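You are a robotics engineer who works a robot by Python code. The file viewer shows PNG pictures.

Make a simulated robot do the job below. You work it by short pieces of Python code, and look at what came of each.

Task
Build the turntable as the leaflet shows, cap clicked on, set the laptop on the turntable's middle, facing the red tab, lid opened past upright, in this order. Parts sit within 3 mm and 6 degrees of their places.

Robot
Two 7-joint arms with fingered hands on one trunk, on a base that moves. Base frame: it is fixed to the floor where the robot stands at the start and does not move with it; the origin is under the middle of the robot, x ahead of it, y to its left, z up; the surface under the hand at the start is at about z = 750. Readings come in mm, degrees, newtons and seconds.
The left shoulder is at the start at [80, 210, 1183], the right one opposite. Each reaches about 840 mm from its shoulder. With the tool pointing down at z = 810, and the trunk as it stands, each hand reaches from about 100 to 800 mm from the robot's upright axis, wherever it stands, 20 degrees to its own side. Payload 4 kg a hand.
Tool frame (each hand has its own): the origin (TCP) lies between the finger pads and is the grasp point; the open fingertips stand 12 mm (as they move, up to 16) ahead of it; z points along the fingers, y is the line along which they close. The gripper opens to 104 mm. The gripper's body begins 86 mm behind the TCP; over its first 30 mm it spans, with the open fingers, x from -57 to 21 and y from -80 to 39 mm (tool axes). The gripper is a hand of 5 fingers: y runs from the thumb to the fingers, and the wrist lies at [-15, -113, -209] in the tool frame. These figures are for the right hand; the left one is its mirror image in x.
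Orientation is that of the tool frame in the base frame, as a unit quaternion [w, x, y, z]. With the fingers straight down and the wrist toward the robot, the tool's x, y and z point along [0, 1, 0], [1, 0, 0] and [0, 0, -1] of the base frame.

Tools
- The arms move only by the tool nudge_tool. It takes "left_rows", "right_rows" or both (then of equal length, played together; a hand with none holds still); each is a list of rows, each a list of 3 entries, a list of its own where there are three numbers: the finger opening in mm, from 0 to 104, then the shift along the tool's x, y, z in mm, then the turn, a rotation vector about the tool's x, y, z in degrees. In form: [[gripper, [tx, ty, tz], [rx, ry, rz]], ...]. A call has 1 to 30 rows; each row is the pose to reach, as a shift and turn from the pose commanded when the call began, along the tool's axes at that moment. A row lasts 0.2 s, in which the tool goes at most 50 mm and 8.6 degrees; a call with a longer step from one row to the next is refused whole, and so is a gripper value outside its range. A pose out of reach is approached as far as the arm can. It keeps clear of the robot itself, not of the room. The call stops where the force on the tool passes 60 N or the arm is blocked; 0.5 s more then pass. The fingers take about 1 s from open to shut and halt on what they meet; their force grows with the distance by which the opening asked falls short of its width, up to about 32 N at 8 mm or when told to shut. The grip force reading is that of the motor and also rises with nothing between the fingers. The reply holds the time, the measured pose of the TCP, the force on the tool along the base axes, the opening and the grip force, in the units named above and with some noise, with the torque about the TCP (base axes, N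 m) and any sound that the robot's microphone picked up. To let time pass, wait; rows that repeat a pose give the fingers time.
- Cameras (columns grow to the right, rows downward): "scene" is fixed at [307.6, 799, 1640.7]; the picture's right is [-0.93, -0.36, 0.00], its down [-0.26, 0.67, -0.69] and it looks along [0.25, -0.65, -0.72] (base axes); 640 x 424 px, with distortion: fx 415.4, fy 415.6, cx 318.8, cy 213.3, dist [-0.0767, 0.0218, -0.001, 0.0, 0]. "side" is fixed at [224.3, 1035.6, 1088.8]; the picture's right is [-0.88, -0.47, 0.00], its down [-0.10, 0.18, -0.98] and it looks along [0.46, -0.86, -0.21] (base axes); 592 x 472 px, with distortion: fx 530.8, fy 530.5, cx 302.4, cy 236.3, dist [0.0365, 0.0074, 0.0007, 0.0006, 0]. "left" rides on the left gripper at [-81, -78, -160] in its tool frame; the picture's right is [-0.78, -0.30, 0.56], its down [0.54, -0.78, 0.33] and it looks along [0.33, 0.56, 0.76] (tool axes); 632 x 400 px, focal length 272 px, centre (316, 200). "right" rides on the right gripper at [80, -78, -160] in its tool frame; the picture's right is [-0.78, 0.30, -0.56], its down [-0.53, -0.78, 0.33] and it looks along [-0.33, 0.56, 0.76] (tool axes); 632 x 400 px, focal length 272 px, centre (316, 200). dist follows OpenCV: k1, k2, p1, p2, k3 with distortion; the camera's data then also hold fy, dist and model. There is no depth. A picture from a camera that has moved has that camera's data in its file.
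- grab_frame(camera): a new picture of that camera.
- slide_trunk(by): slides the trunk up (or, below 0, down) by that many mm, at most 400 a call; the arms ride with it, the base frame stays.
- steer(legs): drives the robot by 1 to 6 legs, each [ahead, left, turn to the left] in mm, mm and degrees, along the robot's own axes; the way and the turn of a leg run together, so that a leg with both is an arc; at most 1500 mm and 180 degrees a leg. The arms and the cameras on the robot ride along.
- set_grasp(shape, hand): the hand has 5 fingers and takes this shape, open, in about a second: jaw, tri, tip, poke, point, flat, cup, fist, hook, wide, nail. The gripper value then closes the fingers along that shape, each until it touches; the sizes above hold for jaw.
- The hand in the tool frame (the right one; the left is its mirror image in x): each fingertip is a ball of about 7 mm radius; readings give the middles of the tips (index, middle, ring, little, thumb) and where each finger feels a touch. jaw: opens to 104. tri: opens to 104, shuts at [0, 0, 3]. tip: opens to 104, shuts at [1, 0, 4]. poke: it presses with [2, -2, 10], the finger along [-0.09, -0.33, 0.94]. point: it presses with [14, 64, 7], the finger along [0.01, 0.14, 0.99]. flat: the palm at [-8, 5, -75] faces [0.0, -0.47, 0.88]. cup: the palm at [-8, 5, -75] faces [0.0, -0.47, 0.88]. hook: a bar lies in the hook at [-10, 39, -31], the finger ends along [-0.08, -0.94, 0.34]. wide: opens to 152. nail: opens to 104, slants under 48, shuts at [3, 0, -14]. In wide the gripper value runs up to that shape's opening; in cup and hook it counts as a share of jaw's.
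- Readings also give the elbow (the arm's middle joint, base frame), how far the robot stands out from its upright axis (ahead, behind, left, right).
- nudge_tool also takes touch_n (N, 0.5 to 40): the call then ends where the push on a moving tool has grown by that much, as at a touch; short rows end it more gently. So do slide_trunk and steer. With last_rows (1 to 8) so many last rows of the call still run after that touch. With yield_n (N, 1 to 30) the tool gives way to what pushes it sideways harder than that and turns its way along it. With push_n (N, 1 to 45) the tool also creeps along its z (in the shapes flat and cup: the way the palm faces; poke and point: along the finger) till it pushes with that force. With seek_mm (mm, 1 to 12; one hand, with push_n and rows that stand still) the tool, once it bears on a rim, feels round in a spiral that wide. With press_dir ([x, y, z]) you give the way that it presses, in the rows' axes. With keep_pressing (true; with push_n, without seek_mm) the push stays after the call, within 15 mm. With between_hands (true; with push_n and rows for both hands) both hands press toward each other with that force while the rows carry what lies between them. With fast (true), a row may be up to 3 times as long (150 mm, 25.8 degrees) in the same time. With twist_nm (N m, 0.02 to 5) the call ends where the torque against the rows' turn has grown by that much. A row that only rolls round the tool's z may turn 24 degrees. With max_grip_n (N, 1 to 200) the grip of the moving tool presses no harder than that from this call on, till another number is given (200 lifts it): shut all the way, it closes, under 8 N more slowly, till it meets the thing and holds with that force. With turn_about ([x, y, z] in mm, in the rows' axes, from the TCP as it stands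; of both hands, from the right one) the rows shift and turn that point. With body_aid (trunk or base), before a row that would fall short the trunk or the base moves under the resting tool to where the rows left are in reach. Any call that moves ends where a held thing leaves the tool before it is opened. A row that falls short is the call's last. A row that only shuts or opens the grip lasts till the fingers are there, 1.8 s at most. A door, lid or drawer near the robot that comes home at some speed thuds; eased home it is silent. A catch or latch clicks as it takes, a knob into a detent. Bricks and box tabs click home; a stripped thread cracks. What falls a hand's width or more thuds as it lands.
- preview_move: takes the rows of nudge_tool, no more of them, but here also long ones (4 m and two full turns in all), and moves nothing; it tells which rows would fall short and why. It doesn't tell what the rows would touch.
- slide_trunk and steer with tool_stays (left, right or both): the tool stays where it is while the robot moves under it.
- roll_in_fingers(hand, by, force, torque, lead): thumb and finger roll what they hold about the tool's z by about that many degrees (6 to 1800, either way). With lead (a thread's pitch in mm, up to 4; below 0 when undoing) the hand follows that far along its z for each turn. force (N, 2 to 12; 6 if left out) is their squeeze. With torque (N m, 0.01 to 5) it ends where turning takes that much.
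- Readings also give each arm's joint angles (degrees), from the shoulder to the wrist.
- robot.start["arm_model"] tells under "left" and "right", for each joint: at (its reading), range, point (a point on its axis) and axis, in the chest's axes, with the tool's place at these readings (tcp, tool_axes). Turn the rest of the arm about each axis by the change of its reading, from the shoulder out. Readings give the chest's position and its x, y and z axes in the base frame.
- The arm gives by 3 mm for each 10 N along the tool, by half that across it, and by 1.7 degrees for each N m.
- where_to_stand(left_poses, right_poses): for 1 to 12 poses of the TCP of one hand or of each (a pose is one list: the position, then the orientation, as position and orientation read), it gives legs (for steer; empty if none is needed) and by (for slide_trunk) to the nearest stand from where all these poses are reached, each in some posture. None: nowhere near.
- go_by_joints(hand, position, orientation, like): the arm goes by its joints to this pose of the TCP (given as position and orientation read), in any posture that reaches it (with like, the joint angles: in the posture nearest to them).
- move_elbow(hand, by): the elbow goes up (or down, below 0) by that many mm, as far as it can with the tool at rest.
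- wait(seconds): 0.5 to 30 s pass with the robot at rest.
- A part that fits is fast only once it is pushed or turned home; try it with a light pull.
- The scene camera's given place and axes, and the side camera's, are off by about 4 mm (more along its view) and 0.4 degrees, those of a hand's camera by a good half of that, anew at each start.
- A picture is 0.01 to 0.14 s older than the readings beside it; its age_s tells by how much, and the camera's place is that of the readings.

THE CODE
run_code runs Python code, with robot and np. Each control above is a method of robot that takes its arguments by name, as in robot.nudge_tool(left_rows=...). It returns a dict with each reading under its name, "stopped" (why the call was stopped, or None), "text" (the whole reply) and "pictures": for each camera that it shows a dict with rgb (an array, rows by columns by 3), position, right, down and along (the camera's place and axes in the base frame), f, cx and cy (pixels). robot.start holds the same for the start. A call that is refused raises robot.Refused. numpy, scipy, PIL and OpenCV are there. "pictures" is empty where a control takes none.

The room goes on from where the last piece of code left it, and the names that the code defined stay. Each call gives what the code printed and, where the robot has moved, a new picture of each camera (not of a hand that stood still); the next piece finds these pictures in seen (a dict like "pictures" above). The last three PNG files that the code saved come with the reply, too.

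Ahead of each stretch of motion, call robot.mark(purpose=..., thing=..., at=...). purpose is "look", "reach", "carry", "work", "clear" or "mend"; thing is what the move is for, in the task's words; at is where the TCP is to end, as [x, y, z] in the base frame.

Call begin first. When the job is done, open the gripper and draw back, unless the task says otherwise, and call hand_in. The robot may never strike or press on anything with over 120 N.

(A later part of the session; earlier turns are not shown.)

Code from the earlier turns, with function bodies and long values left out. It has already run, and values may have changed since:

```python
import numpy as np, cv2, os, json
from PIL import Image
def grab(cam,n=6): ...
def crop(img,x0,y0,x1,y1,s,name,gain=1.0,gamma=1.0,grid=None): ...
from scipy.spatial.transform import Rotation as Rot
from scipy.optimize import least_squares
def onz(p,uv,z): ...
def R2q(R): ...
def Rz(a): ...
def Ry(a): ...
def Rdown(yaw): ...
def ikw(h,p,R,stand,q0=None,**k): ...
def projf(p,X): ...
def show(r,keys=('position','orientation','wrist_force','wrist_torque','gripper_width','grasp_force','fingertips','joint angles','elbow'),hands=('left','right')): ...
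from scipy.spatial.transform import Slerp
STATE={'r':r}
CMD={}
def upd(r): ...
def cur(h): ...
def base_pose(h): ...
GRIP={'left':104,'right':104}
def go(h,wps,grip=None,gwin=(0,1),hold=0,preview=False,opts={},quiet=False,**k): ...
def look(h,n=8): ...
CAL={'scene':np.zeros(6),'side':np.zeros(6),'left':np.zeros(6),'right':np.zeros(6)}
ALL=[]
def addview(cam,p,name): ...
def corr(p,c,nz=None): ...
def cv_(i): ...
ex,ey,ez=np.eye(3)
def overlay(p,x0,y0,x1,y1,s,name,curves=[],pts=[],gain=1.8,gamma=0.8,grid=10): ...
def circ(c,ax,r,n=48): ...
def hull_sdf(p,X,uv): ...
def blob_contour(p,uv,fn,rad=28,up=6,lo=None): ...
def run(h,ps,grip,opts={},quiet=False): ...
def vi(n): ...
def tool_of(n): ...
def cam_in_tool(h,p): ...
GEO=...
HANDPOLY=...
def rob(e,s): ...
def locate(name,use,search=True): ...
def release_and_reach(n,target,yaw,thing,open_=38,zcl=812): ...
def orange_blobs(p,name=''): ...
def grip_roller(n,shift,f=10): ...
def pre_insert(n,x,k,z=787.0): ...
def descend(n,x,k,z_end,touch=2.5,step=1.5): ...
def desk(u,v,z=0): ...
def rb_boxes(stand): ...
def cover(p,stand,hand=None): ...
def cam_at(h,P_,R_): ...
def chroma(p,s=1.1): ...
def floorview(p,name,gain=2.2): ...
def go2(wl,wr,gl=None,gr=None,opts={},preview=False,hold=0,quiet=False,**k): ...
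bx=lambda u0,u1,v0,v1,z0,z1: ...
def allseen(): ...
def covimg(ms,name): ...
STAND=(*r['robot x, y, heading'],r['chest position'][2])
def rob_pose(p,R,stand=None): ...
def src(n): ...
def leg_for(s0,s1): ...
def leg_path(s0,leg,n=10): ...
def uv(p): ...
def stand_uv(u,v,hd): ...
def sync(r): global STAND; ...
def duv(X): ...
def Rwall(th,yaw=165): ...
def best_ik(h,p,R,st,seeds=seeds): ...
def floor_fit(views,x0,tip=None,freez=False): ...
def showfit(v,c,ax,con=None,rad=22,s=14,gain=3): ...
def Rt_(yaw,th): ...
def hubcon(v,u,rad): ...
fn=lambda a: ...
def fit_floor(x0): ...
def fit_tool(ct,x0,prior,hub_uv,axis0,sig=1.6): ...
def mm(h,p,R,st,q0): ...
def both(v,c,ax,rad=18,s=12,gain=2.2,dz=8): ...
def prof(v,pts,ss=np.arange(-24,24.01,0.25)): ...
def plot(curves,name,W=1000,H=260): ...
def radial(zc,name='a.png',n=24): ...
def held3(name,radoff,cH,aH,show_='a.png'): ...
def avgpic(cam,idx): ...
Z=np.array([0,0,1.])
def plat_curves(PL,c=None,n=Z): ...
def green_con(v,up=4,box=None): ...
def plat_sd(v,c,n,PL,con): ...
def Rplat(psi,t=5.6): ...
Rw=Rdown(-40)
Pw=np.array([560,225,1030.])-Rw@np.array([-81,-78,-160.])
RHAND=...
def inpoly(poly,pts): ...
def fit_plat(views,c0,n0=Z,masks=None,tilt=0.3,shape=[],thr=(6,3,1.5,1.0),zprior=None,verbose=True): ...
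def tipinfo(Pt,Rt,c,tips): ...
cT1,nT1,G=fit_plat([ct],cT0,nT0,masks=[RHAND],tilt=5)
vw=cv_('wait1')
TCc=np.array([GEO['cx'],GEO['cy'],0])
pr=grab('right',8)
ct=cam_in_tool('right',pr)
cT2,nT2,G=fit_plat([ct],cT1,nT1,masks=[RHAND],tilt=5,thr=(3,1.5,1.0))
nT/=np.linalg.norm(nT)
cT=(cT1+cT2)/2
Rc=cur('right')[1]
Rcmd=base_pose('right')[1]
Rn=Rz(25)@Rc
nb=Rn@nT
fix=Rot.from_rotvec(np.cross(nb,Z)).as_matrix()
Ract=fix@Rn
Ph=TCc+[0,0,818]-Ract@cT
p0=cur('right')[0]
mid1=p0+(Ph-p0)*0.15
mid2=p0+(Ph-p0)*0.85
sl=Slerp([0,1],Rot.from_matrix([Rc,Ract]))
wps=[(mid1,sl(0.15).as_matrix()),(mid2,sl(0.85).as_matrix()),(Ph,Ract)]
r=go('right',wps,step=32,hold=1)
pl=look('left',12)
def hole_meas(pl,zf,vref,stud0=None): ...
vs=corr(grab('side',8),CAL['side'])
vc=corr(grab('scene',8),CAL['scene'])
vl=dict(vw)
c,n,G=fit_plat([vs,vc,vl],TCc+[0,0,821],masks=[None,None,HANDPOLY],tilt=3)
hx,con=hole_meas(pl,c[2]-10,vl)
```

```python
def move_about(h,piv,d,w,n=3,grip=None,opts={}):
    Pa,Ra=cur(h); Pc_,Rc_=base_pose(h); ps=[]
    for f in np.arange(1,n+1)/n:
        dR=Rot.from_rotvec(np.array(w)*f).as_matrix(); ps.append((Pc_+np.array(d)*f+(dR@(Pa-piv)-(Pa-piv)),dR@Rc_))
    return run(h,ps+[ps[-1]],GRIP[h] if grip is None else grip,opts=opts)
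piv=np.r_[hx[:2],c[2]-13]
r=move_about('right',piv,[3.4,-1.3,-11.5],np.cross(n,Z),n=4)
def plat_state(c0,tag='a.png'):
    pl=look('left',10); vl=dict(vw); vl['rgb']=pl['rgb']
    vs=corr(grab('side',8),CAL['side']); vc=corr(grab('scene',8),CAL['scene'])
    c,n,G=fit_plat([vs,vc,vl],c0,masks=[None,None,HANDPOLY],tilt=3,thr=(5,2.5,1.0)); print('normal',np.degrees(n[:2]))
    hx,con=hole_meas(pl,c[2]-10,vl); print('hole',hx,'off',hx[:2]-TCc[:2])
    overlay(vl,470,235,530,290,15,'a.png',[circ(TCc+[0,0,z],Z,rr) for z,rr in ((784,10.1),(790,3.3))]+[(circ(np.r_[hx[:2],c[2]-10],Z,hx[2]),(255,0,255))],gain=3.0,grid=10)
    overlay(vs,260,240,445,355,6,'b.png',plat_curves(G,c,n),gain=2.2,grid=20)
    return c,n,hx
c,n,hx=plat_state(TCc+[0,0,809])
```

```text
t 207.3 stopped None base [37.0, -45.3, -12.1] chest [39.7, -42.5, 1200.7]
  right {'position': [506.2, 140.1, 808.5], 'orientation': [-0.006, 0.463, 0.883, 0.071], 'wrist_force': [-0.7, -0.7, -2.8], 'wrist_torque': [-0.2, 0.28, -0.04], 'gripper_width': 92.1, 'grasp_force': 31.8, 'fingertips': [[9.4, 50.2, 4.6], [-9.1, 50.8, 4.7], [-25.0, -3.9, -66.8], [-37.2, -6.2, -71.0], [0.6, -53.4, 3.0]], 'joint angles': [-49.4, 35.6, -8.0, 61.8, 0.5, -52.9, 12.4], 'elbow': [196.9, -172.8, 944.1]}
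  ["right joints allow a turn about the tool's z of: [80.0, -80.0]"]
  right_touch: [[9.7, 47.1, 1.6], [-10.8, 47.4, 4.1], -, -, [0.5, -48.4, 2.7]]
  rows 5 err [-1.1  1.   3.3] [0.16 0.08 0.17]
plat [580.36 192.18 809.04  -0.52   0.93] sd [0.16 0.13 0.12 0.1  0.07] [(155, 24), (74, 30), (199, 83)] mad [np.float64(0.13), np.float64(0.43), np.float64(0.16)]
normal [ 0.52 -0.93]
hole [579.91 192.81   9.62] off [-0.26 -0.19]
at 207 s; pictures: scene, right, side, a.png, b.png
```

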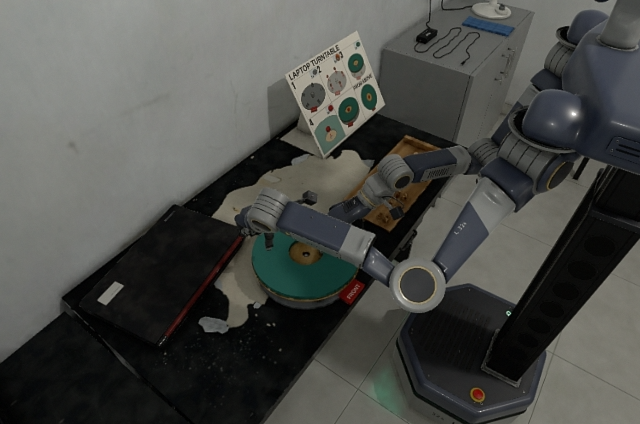

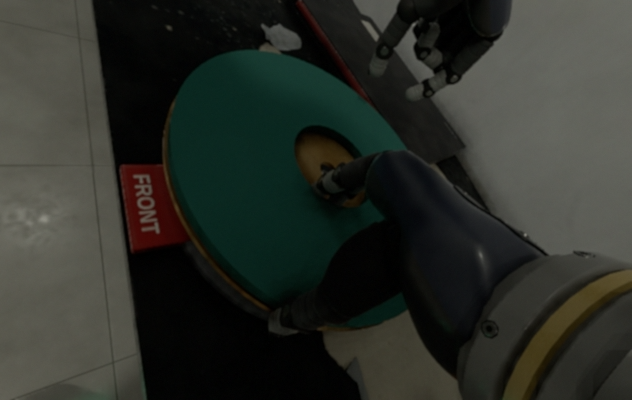

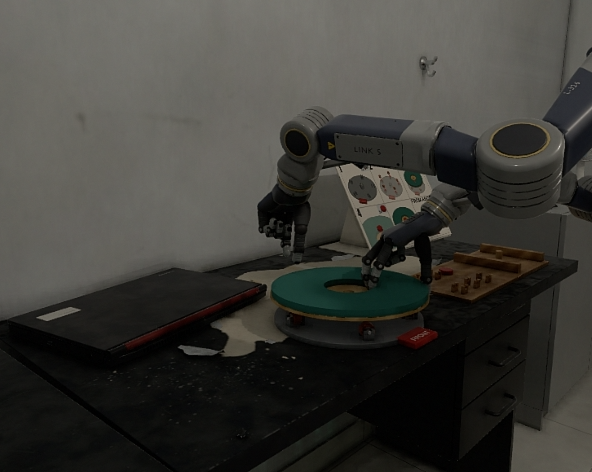

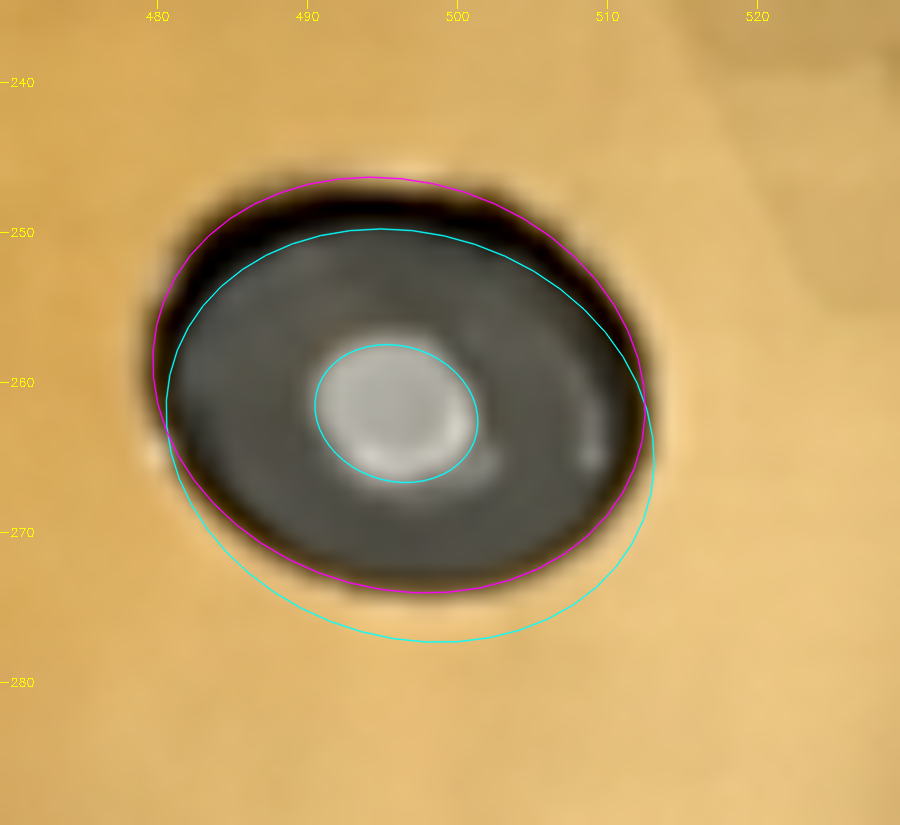

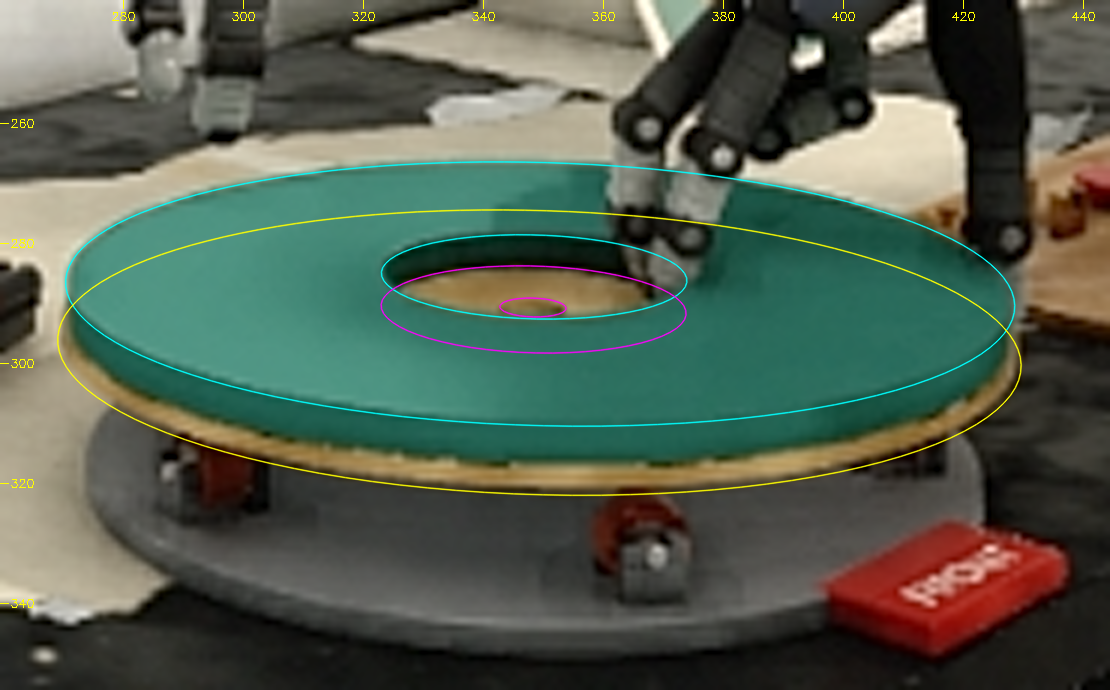

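```python
Pa,Ra=cur('right'); Pc_,Rc_=base_pose('right'); piv=np.r_[hx[:2],c[2]-13]; dR=Rot.from_rotvec(np.cross(n,Z)*0.8).as_matrix()
Pb=Pc_+(dR@(Pa-piv)-(Pa-piv))+[0.15,0.3,0]
zs=[-2,-4.5,-6.5,-8,-9.3,-10.5,-11.5,-12.5,-13.5,-14.5]
r=run('right',[(Pb+[0,0,z],dR@Rc_) for z in zs],84,opts=dict(touch_n=6))
c,n,hx=plat_state(TCc+[0,0,798])
```

```text
t 209.5 stopped None base [37.1, -45.3, -12.1] chest [39.5, -42.6, 1200.7]
  right {'position': [506.2, 140.5, 795.5], 'orientation': [0.0, 0.463, 0.884, 0.069], 'wrist_force': [0.5, -1.0, 0.4], 'wrist_torque': [-0.17, 0.24, -0.1], 'gripper_width': 92.2, 'grasp_force': 31.6, 'fingertips': [[9.4, 50.2, 4.6], [-9.1, 50.8, 4.7], [-25.0, -3.9, -66.8], [-37.2, -6.2, -71.0], [-0.8, -52.7, 2.4]], 'joint angles': [-49.8, 35.2, -8.3, 60.0, -0.9, -50.9, 13.3], 'elbow': [197.3, -175.9, 943.9]}
  ["right joints allow a turn about the tool's z of: [80.0, -80.0]"]
  right_touch: [[9.9, 46.5, 0.7], [-11.5, 47.1, 4.2], -, -, [0.5, -48.1, 2.4]]
  rows 10 err [-1.1  1.   4.7] [ 0.37 -0.01  0.17]
plat [579.53 193.09 796.52   0.06   0.21] sd [0.15 0.13 0.13 0.11 0.08] [(154, 24), (76, 26), (204, 83)] mad [np.float64(0.21), np.float64(0.56), np.float64(0.17)]
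normal [-0.06 -0.21]
hole [579.75 193.45   9.67] off [-0.42  0.45]
at 210 s; pictures: scene, right, side, a.png, b.png
```

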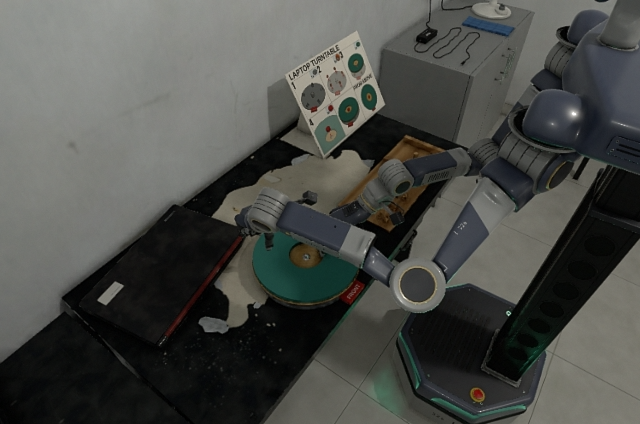

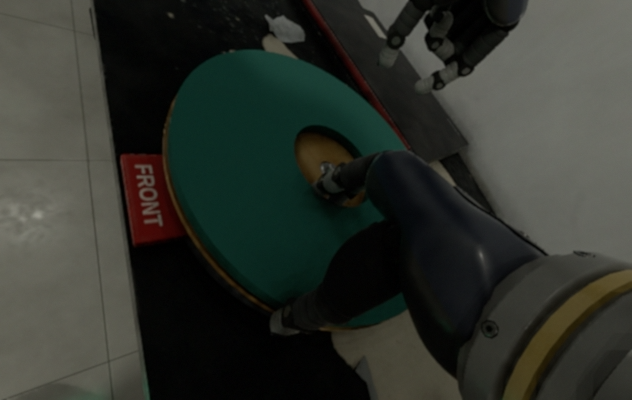

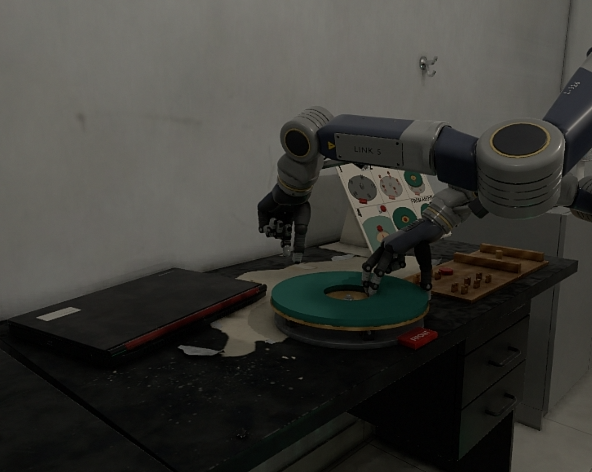

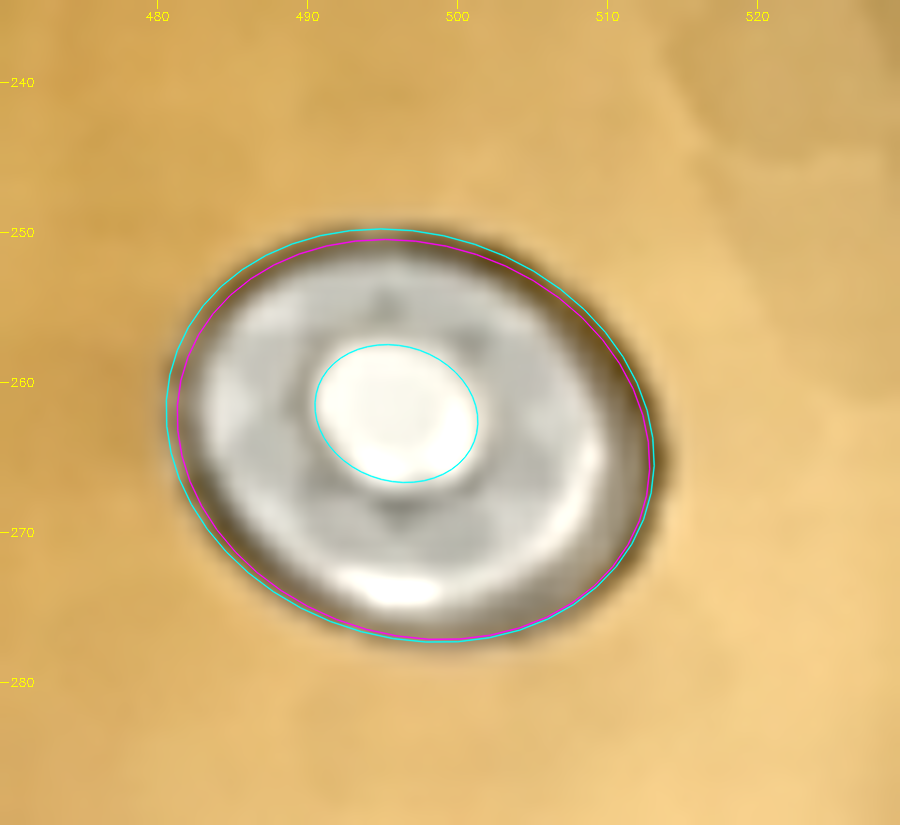

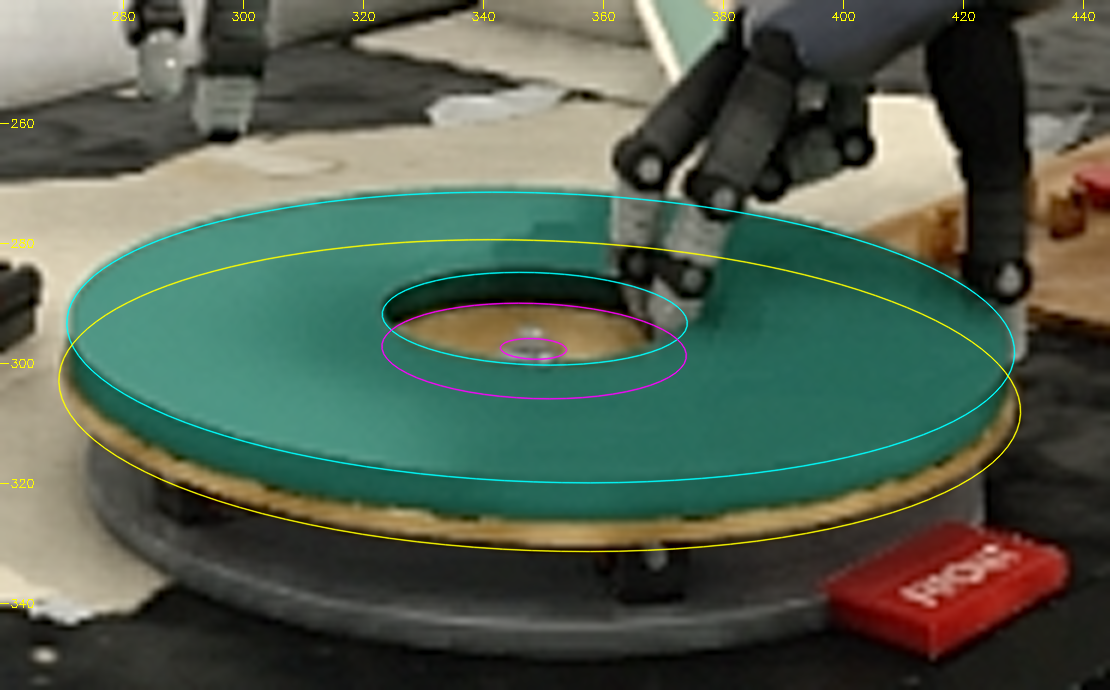

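```python
p0,R0_=base_pose('right'); off=cur('right')[0]-p0
Pup=p0+np.array([-6,-30,52.])
robot.mark(purpose='clear',thing='platter',at=[float(v) for v in Pup+off])
ps=[(p0,R0_),(p0+[0,0,0.5],R0_),(p0+[0,0,4],R0_),(p0+[0,0,13],R0_),(p0+[0,-3,30],R0_),(Pup,R0_)]
r=run('right',ps,[97,104,104,104,104,104])
c,n,hx=plat_state(TCc+[0,0,796.5])
```

```text
t 217.6 stopped None base [37.0, -45.3, -12.1] chest [39.2, -42.5, 1200.7]
  right {'position': [498.2, 111.1, 844.8], 'orientation': [-0.001, 0.463, 0.884, 0.067], 'wrist_force': [-0.5, -0.2, -0.4], 'wrist_torque': [0.0, 0.02, 0.03], 'gripper_width': 96.3, 'grasp_force': 0.1, 'fingertips': [[8.6, 57.5, 3.1], [-9.7, 59.5, 3.7], [-25.3, -7.1, -55.6], [-36.5, -8.5, -61.6], [0.4, -58.7, 2.0]], 'joint angles': [-46.9, 32.9, -7.8, 73.3, 1.2, -61.9, 9.7], 'elbow': [192.2, -186.2, 940.6]}
  ["right joints allow a turn about the tool's z of: [100.0, -100.0]"]
  rows 6 err [-3.1  1.6  2. ] [0.23 0.2  0.18]
plat [579.29 192.77 796.46   0.08   0.26] sd [0.11 0.12 0.14 0.11 0.09] [(166, 24), (76, 27), (184, 130)] mad [np.float64(0.35), np.float64(0.41), np.float64(0.24)]
normal [-0.08 -0.26]
hole [579.78 193.53   9.67] off [-0.4   0.53]
at 220 s; pictures: scene, right, side, a.png, b.png
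```

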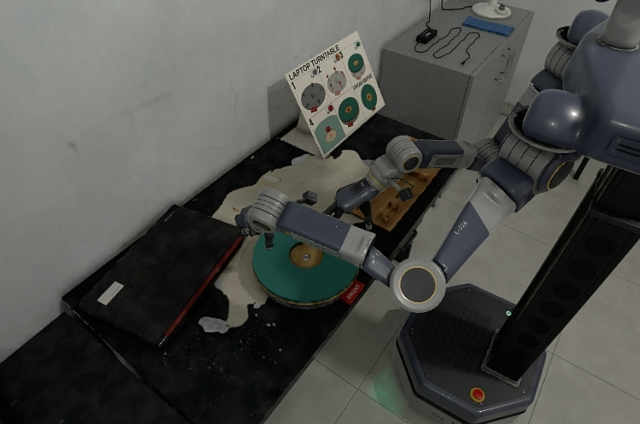

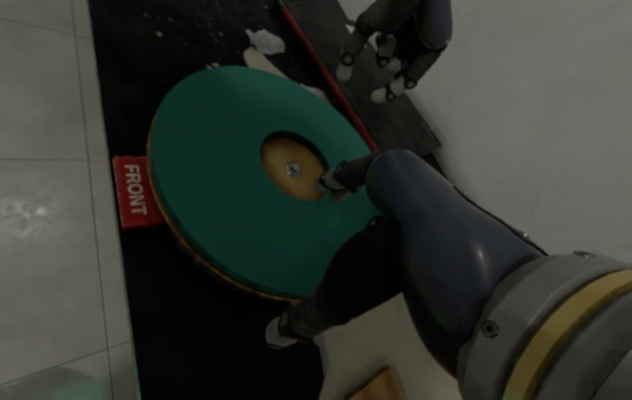

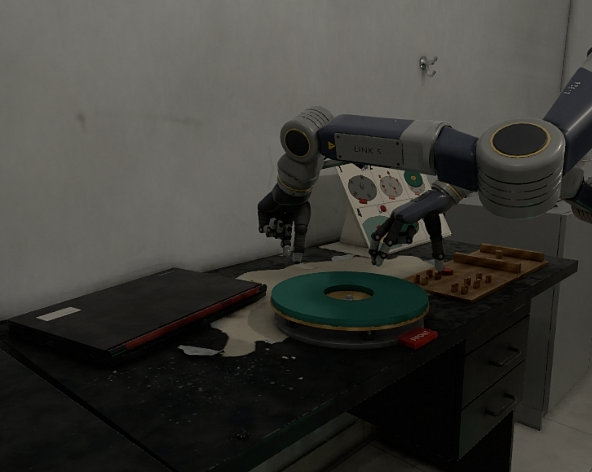

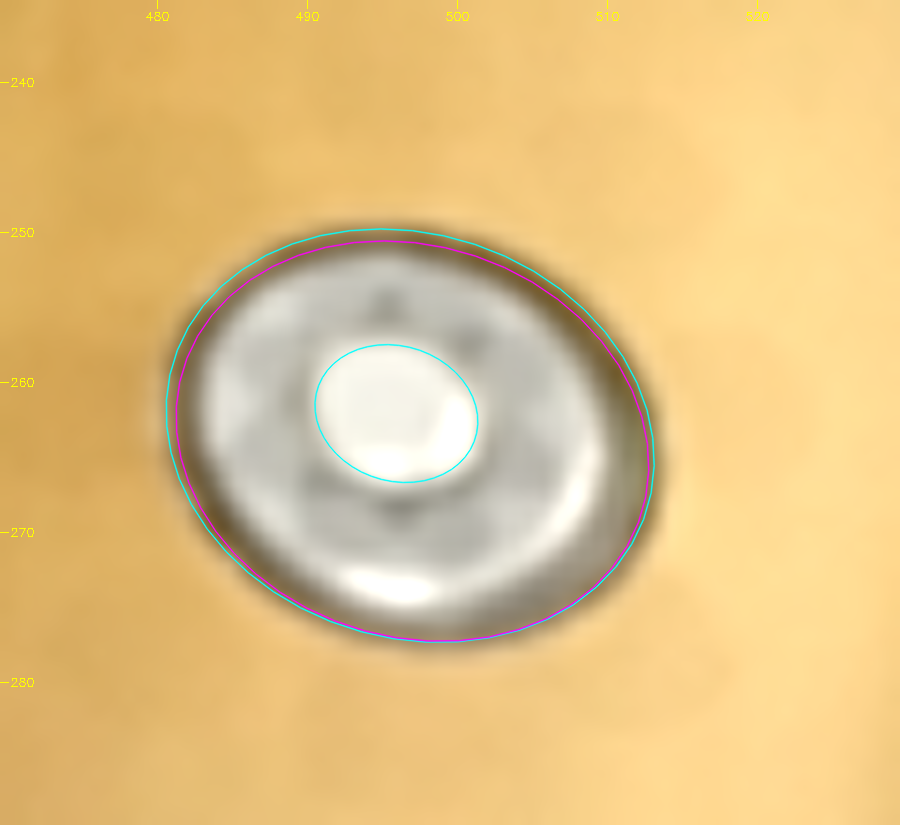

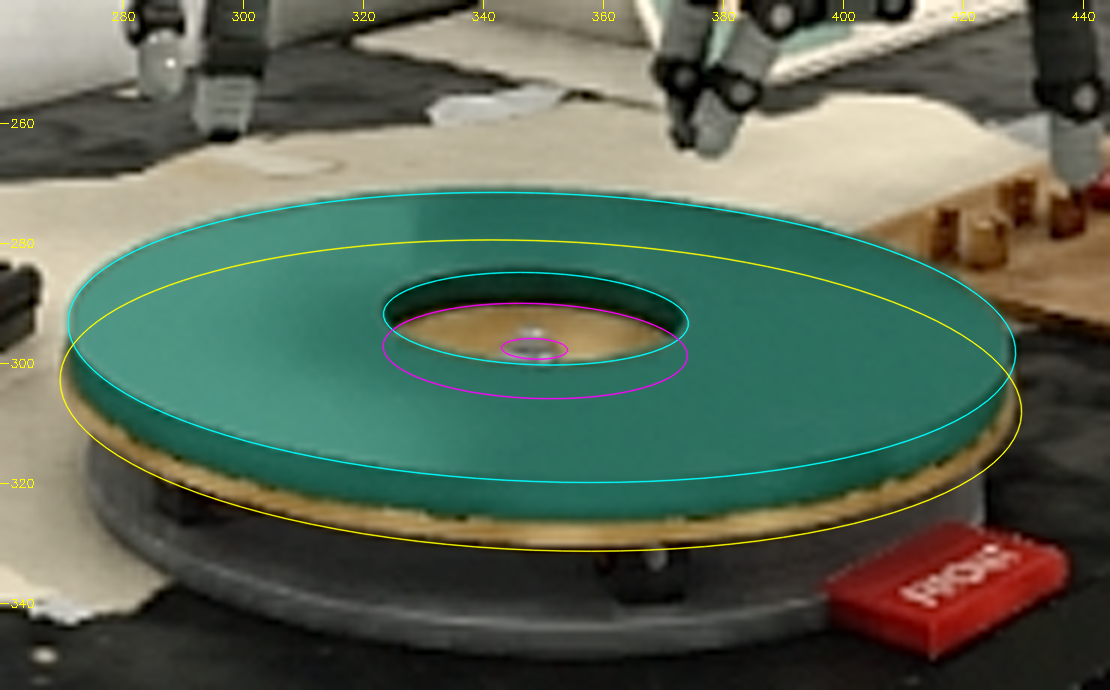

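```python
CAPG=dict(R=15.5,h=7.5,ch=1.0)
def cap_pts(c,n=Z,G=None):
    G=G or CAPG
    return np.vstack([circ(c,n,G['R']-G['ch'],48),circ(c-n*G['ch'],n,G['R'],48),circ(c-n*G['h'],n,G['R'],48)])
def red_con(v,c,rad=None,frac=0.5):
    u=projf(v,c)[0]; sc=v['f']/((c-v['position'])@v['along']); rad=rad or int(22*sc*1.4+4)
    a=v['rgb'][max(0,int(u[1])-rad):int(u[1])+rad,max(0,int(u[0])-rad):int(u[0])+rad].astype(np.float32)
    f=lambda a:(a[...,0]-a[...,1]-1.2*np.maximum(a[...,1]-a[...,2],0))/(a.sum(-1)/3+12)
    fa=f(a); top=np.percentile(fa,92); lo=np.percentile(fa,25)
    return blob_contour(v,u,lambda a:f(a)-(lo+(top-lo)*frac),rad)
Cc=np.array([491,-168,761.]); good=[]
for a in ALL:
    if a['cam'] in('scene','side') and a['name'] not in('D1','S2'): continue
    if a['name'].startswith(('LS','RS','floor')): continue
    v=cv_(a['name']); u=projf(v,Cc)[0]; d=(Cc-v['position'])@v['along']; H,W=v['rgb'].shape[:2]
    if d>0 and 20<u[0]<W-20 and 20<u[1]<H-20:
        px=v['rgb'][int(u[1]),int(u[0])]
        if px[0]>2*px[1] and px[0]>30: good.append(a['name']); print(a['name'],u.round(0),round(d),px.round(0))
```

```text
D1 [446. 270.] 1226 [60. 25. 22.]
L2 [323. 175.] 301 [73. 12.  8.]
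R0 [165. 269.] 357 [71. 14.  9.]
L3 [291. 151.] 261 [77. 13.  8.]
L4 [292. 151.] 261 [73. 12.  7.]
L8 [311. 196.] 232 [55.  7.  5.]
plat1 [213.  60.] 333 [64. 14. 10.]
plat2 [225.  31.] 301 [68. 17. 13.]
plat3 [230.  22.] 294 [68. 18. 13.]
plat4 [227.  24.] 295 [70. 17. 12.]
at 220 s; pictures: none, as the robot has not moved
```

```python
CV=[cv_(n_) for n_ in good]; CC=[red_con(v,Cc-[0,0,3]) for v in CV]
x=np.r_[Cc,15.5,7.5,np.zeros(3*len(CV))]
for t in (3,1.5,1.0):
    def parts(x,j): return x[:3]+(x[5+3*j:8+3*j] if good[j]!='D1' else 0),dict(R=x[3],h=x[4],ch=1.0)
    sel=[con[np.abs(hull_sdf(v,cap_pts(parts(x,j)[0],Z,parts(x,j)[1]),con))<t] for j,(v,con) in enumerate(zip(CV,CC))]
    def res(x):
        return np.concatenate([rob(hull_sdf(v,cap_pts(parts(x,j)[0],Z,parts(x,j)[1]),con),0.4)*0.3 for j,(v,con) in enumerate(zip(CV,sel))]+[x[5:]/np.repeat([0.6 if g.startswith('L') else 1.3 for g in good],3)])
    x0=x.copy(); sol=least_squares(lambda d:res(x0+d),np.zeros(len(x)),jac=lambda d:np.array([(res(x0+d+0.05*e)-res(x0+d))/0.05 for e in np.eye(len(x))]).T,max_nfev=6); x=x0+sol.x
print(x[:5].round(2),np.sqrt(np.diag(np.linalg.inv(sol.jac.T@sol.jac)))[:5].round(2)); print(x[5:].reshape(-1,3).round(1).tolist())
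CAPG.update(R=x[3],h=x[4]); Cc=x[:3].copy()
def cap_curves(c,n=Z): return [circ(c,n,CAPG['R']-CAPG['ch']),circ(c-n*CAPG['h'],n,CAPG['R'])]
ims=[]
for j in (0,1,5,3,6,8):
    v=CV[j]; c=parts(x,j)[0]; u=projf(v,c)[0].astype(int); u=np.maximum(u,25); im=overlay(v,u[0]-25,u[1]-25,u[0]+25,u[1]+25,8,None,cap_curves(c),gain=2.5); ims.append(im)
Image.fromarray(np.vstack([np.hstack(ims[:3]),np.hstack(ims[3:])])).save('a.png')
```

```text
[ 491.54 -166.94  765.33   15.48    9.8 ] [0.28 0.42 0.36 0.07 0.19]
[[-0.0, -0.0, -0.0], [-0.0, -0.0, 0.2], [-0.8, -1.2, 0.5], [-0.0, 0.2, -0.1], [0.2, 0.1, 0.0], [-0.5, -0.0, 0.3], [0.7, -0.4, 0.3], [1.1, -0.7, 0.9], [0.6, 0.5, -0.9], [1.9, -0.2, 1.4]]
at 220 s; pictures: a.png
```

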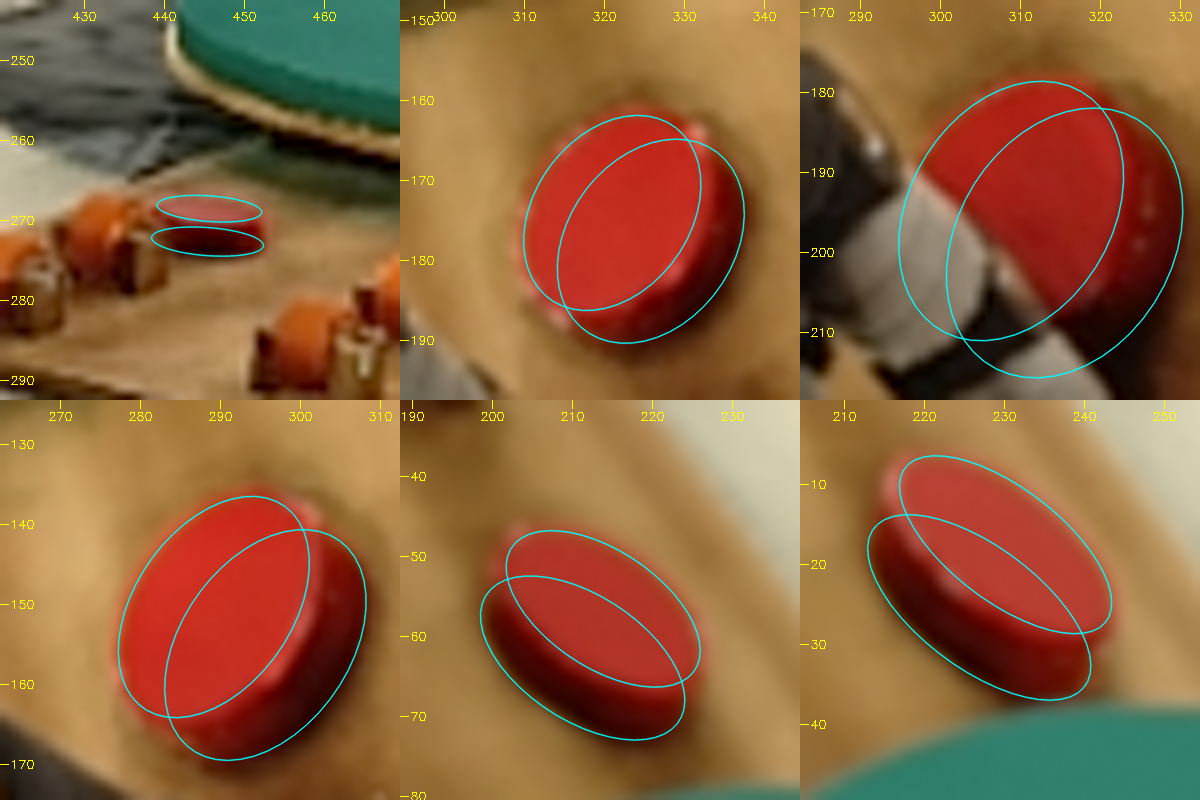

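```python
Rcap=Rdown(12); Pcap=np.r_[Cc[:2],790.]
CMD['right']=cur('right')
Rw2=Rdown(-62); Pw2=np.array([590,360,1010.])-Rw2@np.array([-81,-78,-160.]); cw=cam_at('left',Pw2,Rw2); print(Pw2,projf(cw,TCc+[0,0,790]))
q,e,m,pts=ikw('left',Pw2,Rw2,STAND,np.array(STATE['r']['left_joint angles']),center=0); print(q.round(0),e,pts[3].round(0))
wr=[(np.r_[Cc[:2]+[0,40],815.],Rdown(15)),(Pcap,Rcap)]
go2([(Pw2,Rw2)],wr,gr=46,preview=True)
```

```text
[698.14 329.16 850.  ] [[500.98  94.43]]
[ 44.  75. -58.   5.  95. -80. -98.] 1.1510507342497787e-13 [ 390.  312. 1113.]
9 every row is in reach
left fingertips at the last pose, as now bent (base frame): [[710.0, 306.0, 846.0], [703.0, 336.0, 898.0], [717.0, 347.0, 905.0], [726.0, 353.0, 912.0], [686.0, 352.0, 847.0]]
right fingertips at the last pose, as now bent (base frame): [[549.0, -146.0, 788.0], [554.0, -164.0, 787.0], [492.0, -193.0, 846.0], [493.0, -204.0, 852.0], [436.0, -180.0, 788.0]]
at 222 s; pictures: scene, side
```

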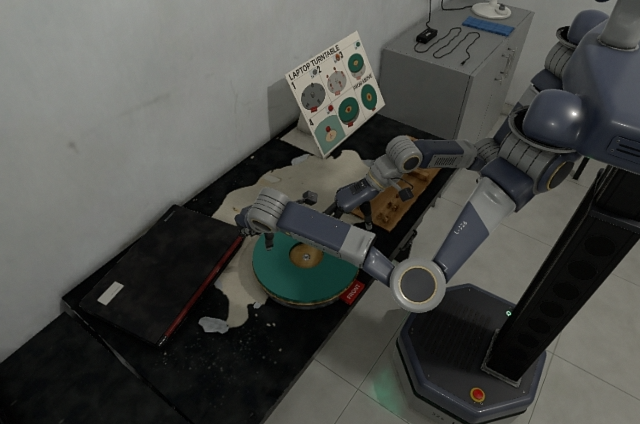

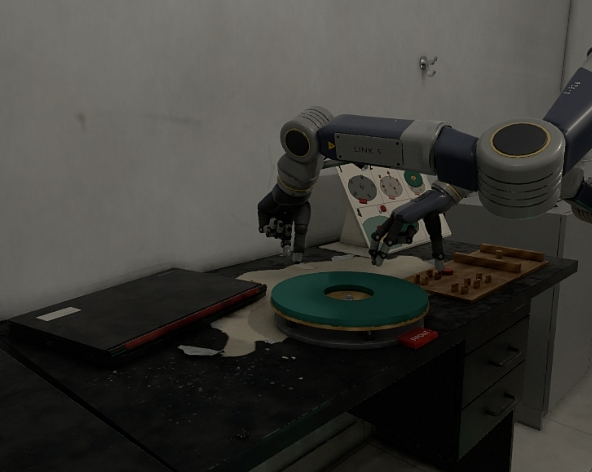

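```python
Rw2=Rdown(-58); Pw2=np.array([520,330,1020.])-Rw2@np.array([-81,-78,-160.]); cw=cam_at('left',Pw2,Rw2); print(Pw2,projf(cw,TCc+[0,0,790]))
robot.mark(purpose='reach',thing='cap',at=[float(Cc[0]),float(Cc[1]),767.])
r=go2([(Pw2,Rw2)],wr,gr=46,hold=1)
pr=grab('right',16); addview('right',pr,'cap1'); vr=corr(pr,CAL['right']); Pt,Rt=tool_of('cap1')
def fit_cap(views,c0,n0=Z,masks=None,prior=None,sig=(3,3,1.0),tilt=0.5,thr=(5,2.5,1.2),frac=0.5):
    cons=[red_con(v,c0-n0*4,frac=frac) for v in views]
    if masks: cons=[con if m is None else con[~inpoly(m,con)] for con,m in zip(cons,masks)]
    e1_=np.cross(n0,ey); e1_/=np.linalg.norm(e1_); e2_=np.cross(n0,e1_); x=np.r_[c0,0,0]; prior=c0 if prior is None else prior
    def parts(x):
        n=n0+np.radians(x[3])*e1_+np.radians(x[4])*e2_; return x[:3],n/np.linalg.norm(n)
    for t in thr:
        sel=[con[np.abs(hull_sdf(v,cap_pts(*parts(x)),con))<t] for v,con in zip(views,cons)]
        def res(x): return np.concatenate([rob(hull_sdf(v,cap_pts(*parts(x)),con),max(0.4,t/3))*0.3 for v,con in zip(views,sel) if len(con)]+[(x[:3]-prior)/np.array(sig),x[3:]/tilt])
        x0=x.copy(); sol=least_squares(lambda d:res(x0+d),np.zeros(5),jac=lambda d:np.array([(res(x0+d+0.03*e)-res(x0+d-0.03*e))/0.06 for e in np.eye(5)]).T,max_nfev=10); x=x0+sol.x
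    print('cap',x.round(2),'sd',np.sqrt(np.diag(np.linalg.inv(sol.jac.T@sol.jac))).round(2),[len(s) for s in sel]); return (*parts(x),sel)
def showcap(v,c,n,con=None,rad=34,s=9,extra=[]):
    u=projf(v,c)[0].astype(int); im=overlay(v,u[0]-rad,u[1]-rad,u[0]+rad,u[1]+rad,s,None,cap_curves(c,n)+extra,gain=2.8)
    if con is not None:
        for q in con: cv2.circle(im,tuple(((q-[u[0]-rad,u[1]-rad]+0.5)*s).astype(int).tolist()),1,(0,255,0),-1)
    return im
c,n,sel=fit_cap([vr],Cc+[0.7,-0.3,0.3]); print('in tool',Rt.T@(c-Pt),'tool',Pt)
Image.fromarray(showcap(vr,c,n,sel[0],rad=45,s=10)).save('a.png')
```

```text
[630.03 306.78 860.  ] [[426.09 145.39]]
t 225.0 stopped None base [37.0, -45.3, -12.1] chest [40.2, -42.6, 1201.1]
  left {'position': [629.5, 305.9, 859.9], 'orientation': [0.002, 0.961, 0.277, -0.002], 'wrist_force': [0.6, 0.6, 0.5], 'wrist_torque': [0.0, 0.01, -0.02], 'gripper_width': 36.6, 'grasp_force': 0.2, 'fingertips': [[0.1, 26.3, 3.5], [8.1, -3.8, -48.0], [24.8, -7.3, -54.8], [36.1, -7.9, -62.4], [0.2, -25.9, 3.4]], 'joint angles': [69.3, 60.9, -63.4, 54.3, 86.5, -78.9, -71.4], 'elbow': [284.0, 371.6, 1045.1]}
  right {'position': [493.3, -166.4, 792.8], 'orientation': [0.001, 0.63, 0.777, 0.002], 'wrist_force': [0.3, 0.1, 0.7], 'wrist_torque': [0.0, 0.0, -0.01], 'gripper_width': 45.0, 'grasp_force': 0.0, 'fingertips': [[7.7, 29.0, 3.5], [-8.8, 29.6, 4.0], [-24.2, -7.3, -55.9], [-37.0, -8.4, -60.6], [-0.5, -28.8, 4.0]], 'joint angles': [-25.5, 10.4, 2.9, 95.3, 0.4, -68.4, -1.6], 'elbow': [102.7, -256.7, 901.5]}
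  ["left joints allow a turn about the tool's z of: [50.0, -220.0]", "right joints allow a turn about the tool's z of: [180.0, -180.0]"]
   left rows 10 err [-0.5 -0.9 -0.1] [-0.28  0.16  0.16]
   right rows 10 err [1.8 0.5 2.8] [ 0.11 -0.23 -0.07]
cap [ 493.88 -167.33  765.94   -0.1    -0.03] sd [0.37 0.22 0.7  0.49 0.49] [199]
in tool [ 0.12 -1.74 27.64] tool [ 495.55 -167.03  793.58]
at 225 s; pictures: scene, right, left, side, a.png
```

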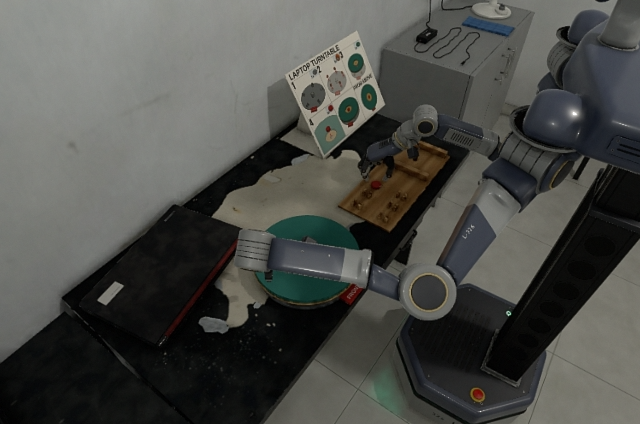

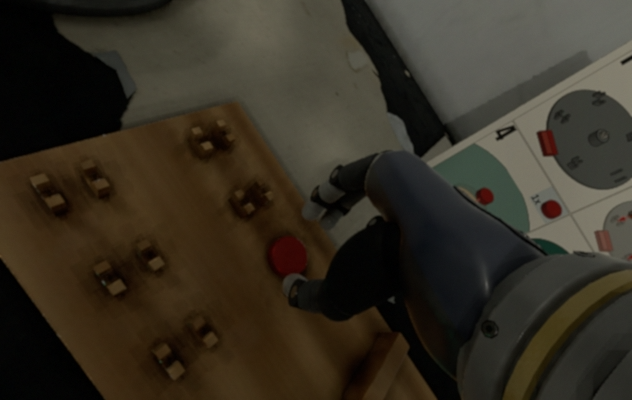

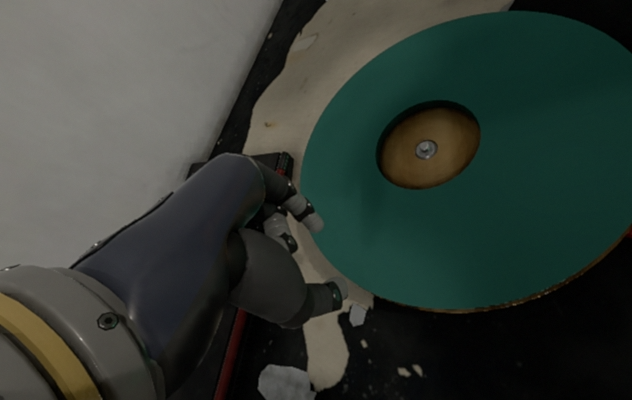

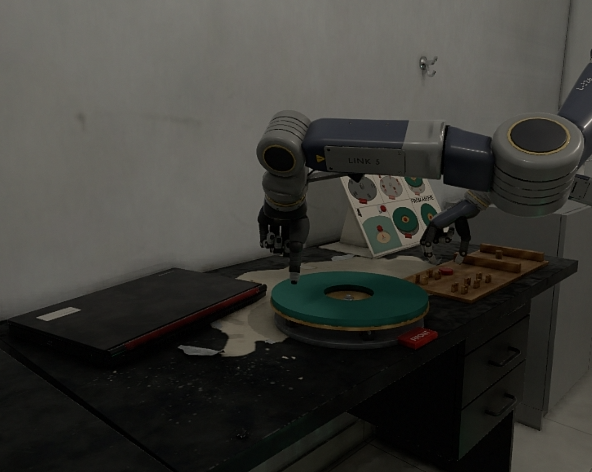

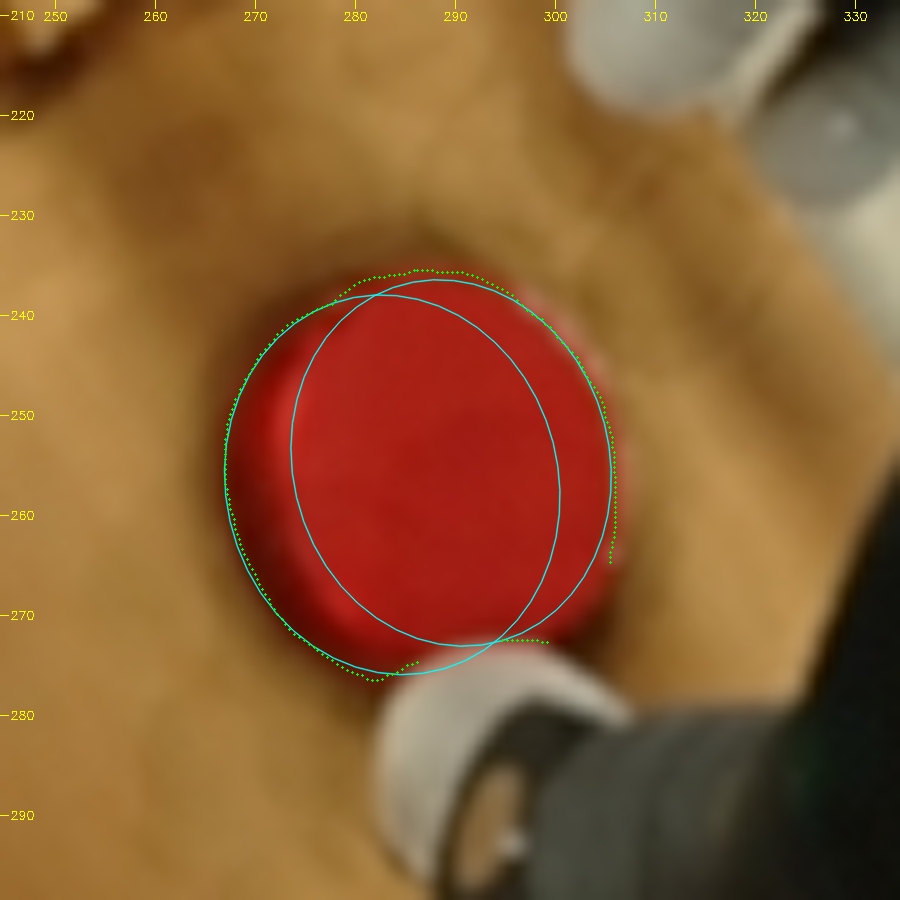

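```python
p0,R0_=base_pose('right'); dl=R0_@np.array([0.4,-2.2,0])
zs=[-5,-10,-15,-19,-21.5,-23,-24.2,-25.2,-26.2,-27.2,-28.2]
r=run('right',[(p0+dl*min(1,(i+1)/2)+[0,0,z],R0_) for i,z in enumerate(zs)],list(np.linspace(44,41,3))+[41]*8,opts=dict(touch_n=2.5))
pr=grab('right',16); addview('right',pr,'cap2'); vr=corr(pr,CAL['right']); Pt,Rt=tool_of('cap2')
c,n,sel=fit_cap([vr],c); print('in tool',Rt.T@(c-Pt),'tool',Pt)
Image.fromarray(showcap(vr,c,n,sel[0],rad=50,s=9)).save('a.png')
```

```text
t 226.9 stopped stopped in row 7 (right hand): the force on the tool changed by as much as was asked; the commanded pose now lies on the row's line, as far along as the tool got base [37.0, -45.3, -12.1] chest [40.0, -42.6, 1201.1]
  right {'position': [493.1, -166.0, 768.8], 'orientation': [0.001, 0.63, 0.777, 0.002], 'wrist_force': [0.4, 0.3, 1.3], 'wrist_torque': [0.0, -0.01, 0.0], 'gripper_width': 40.7, 'grasp_force': 0.0, 'fingertips': [[7.3, 26.9, 4.2], [-9.4, 27.9, 3.3], [-24.5, -7.6, -55.3], [-36.0, -8.0, -62.2], [0.0, -27.8, 3.2]], 'joint angles': [-25.5, 9.0, 2.7, 92.3, 0.4, -64.0, -1.5], 'elbow': [95.2, -259.1, 902.0]}
  ["right joints allow a turn about the tool's z of: [170.0, -180.0]", "stopped in row 7 (right hand): the force on the tool changed by as much as was asked; the commanded pose now lies on the row's line, as far along as the tool got"]
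  right_touch: [-, [-13.4, 26.8, 12.1], -, -, [4.0, -31.9, 11.7]]
  rows 11 err [3.8 1.  7. ] [ 0.11 -0.23 -0.07]
cap [ 492.23 -165.98  766.65    0.09   -0.02] sd [0.42 0.22 0.7  0.48 0.49] [202]
in tool [ 0.21 -0.83  3.73] tool [ 493.08 -166.02  770.38]
at 227 s; pictures: scene, right, side, a.png
```

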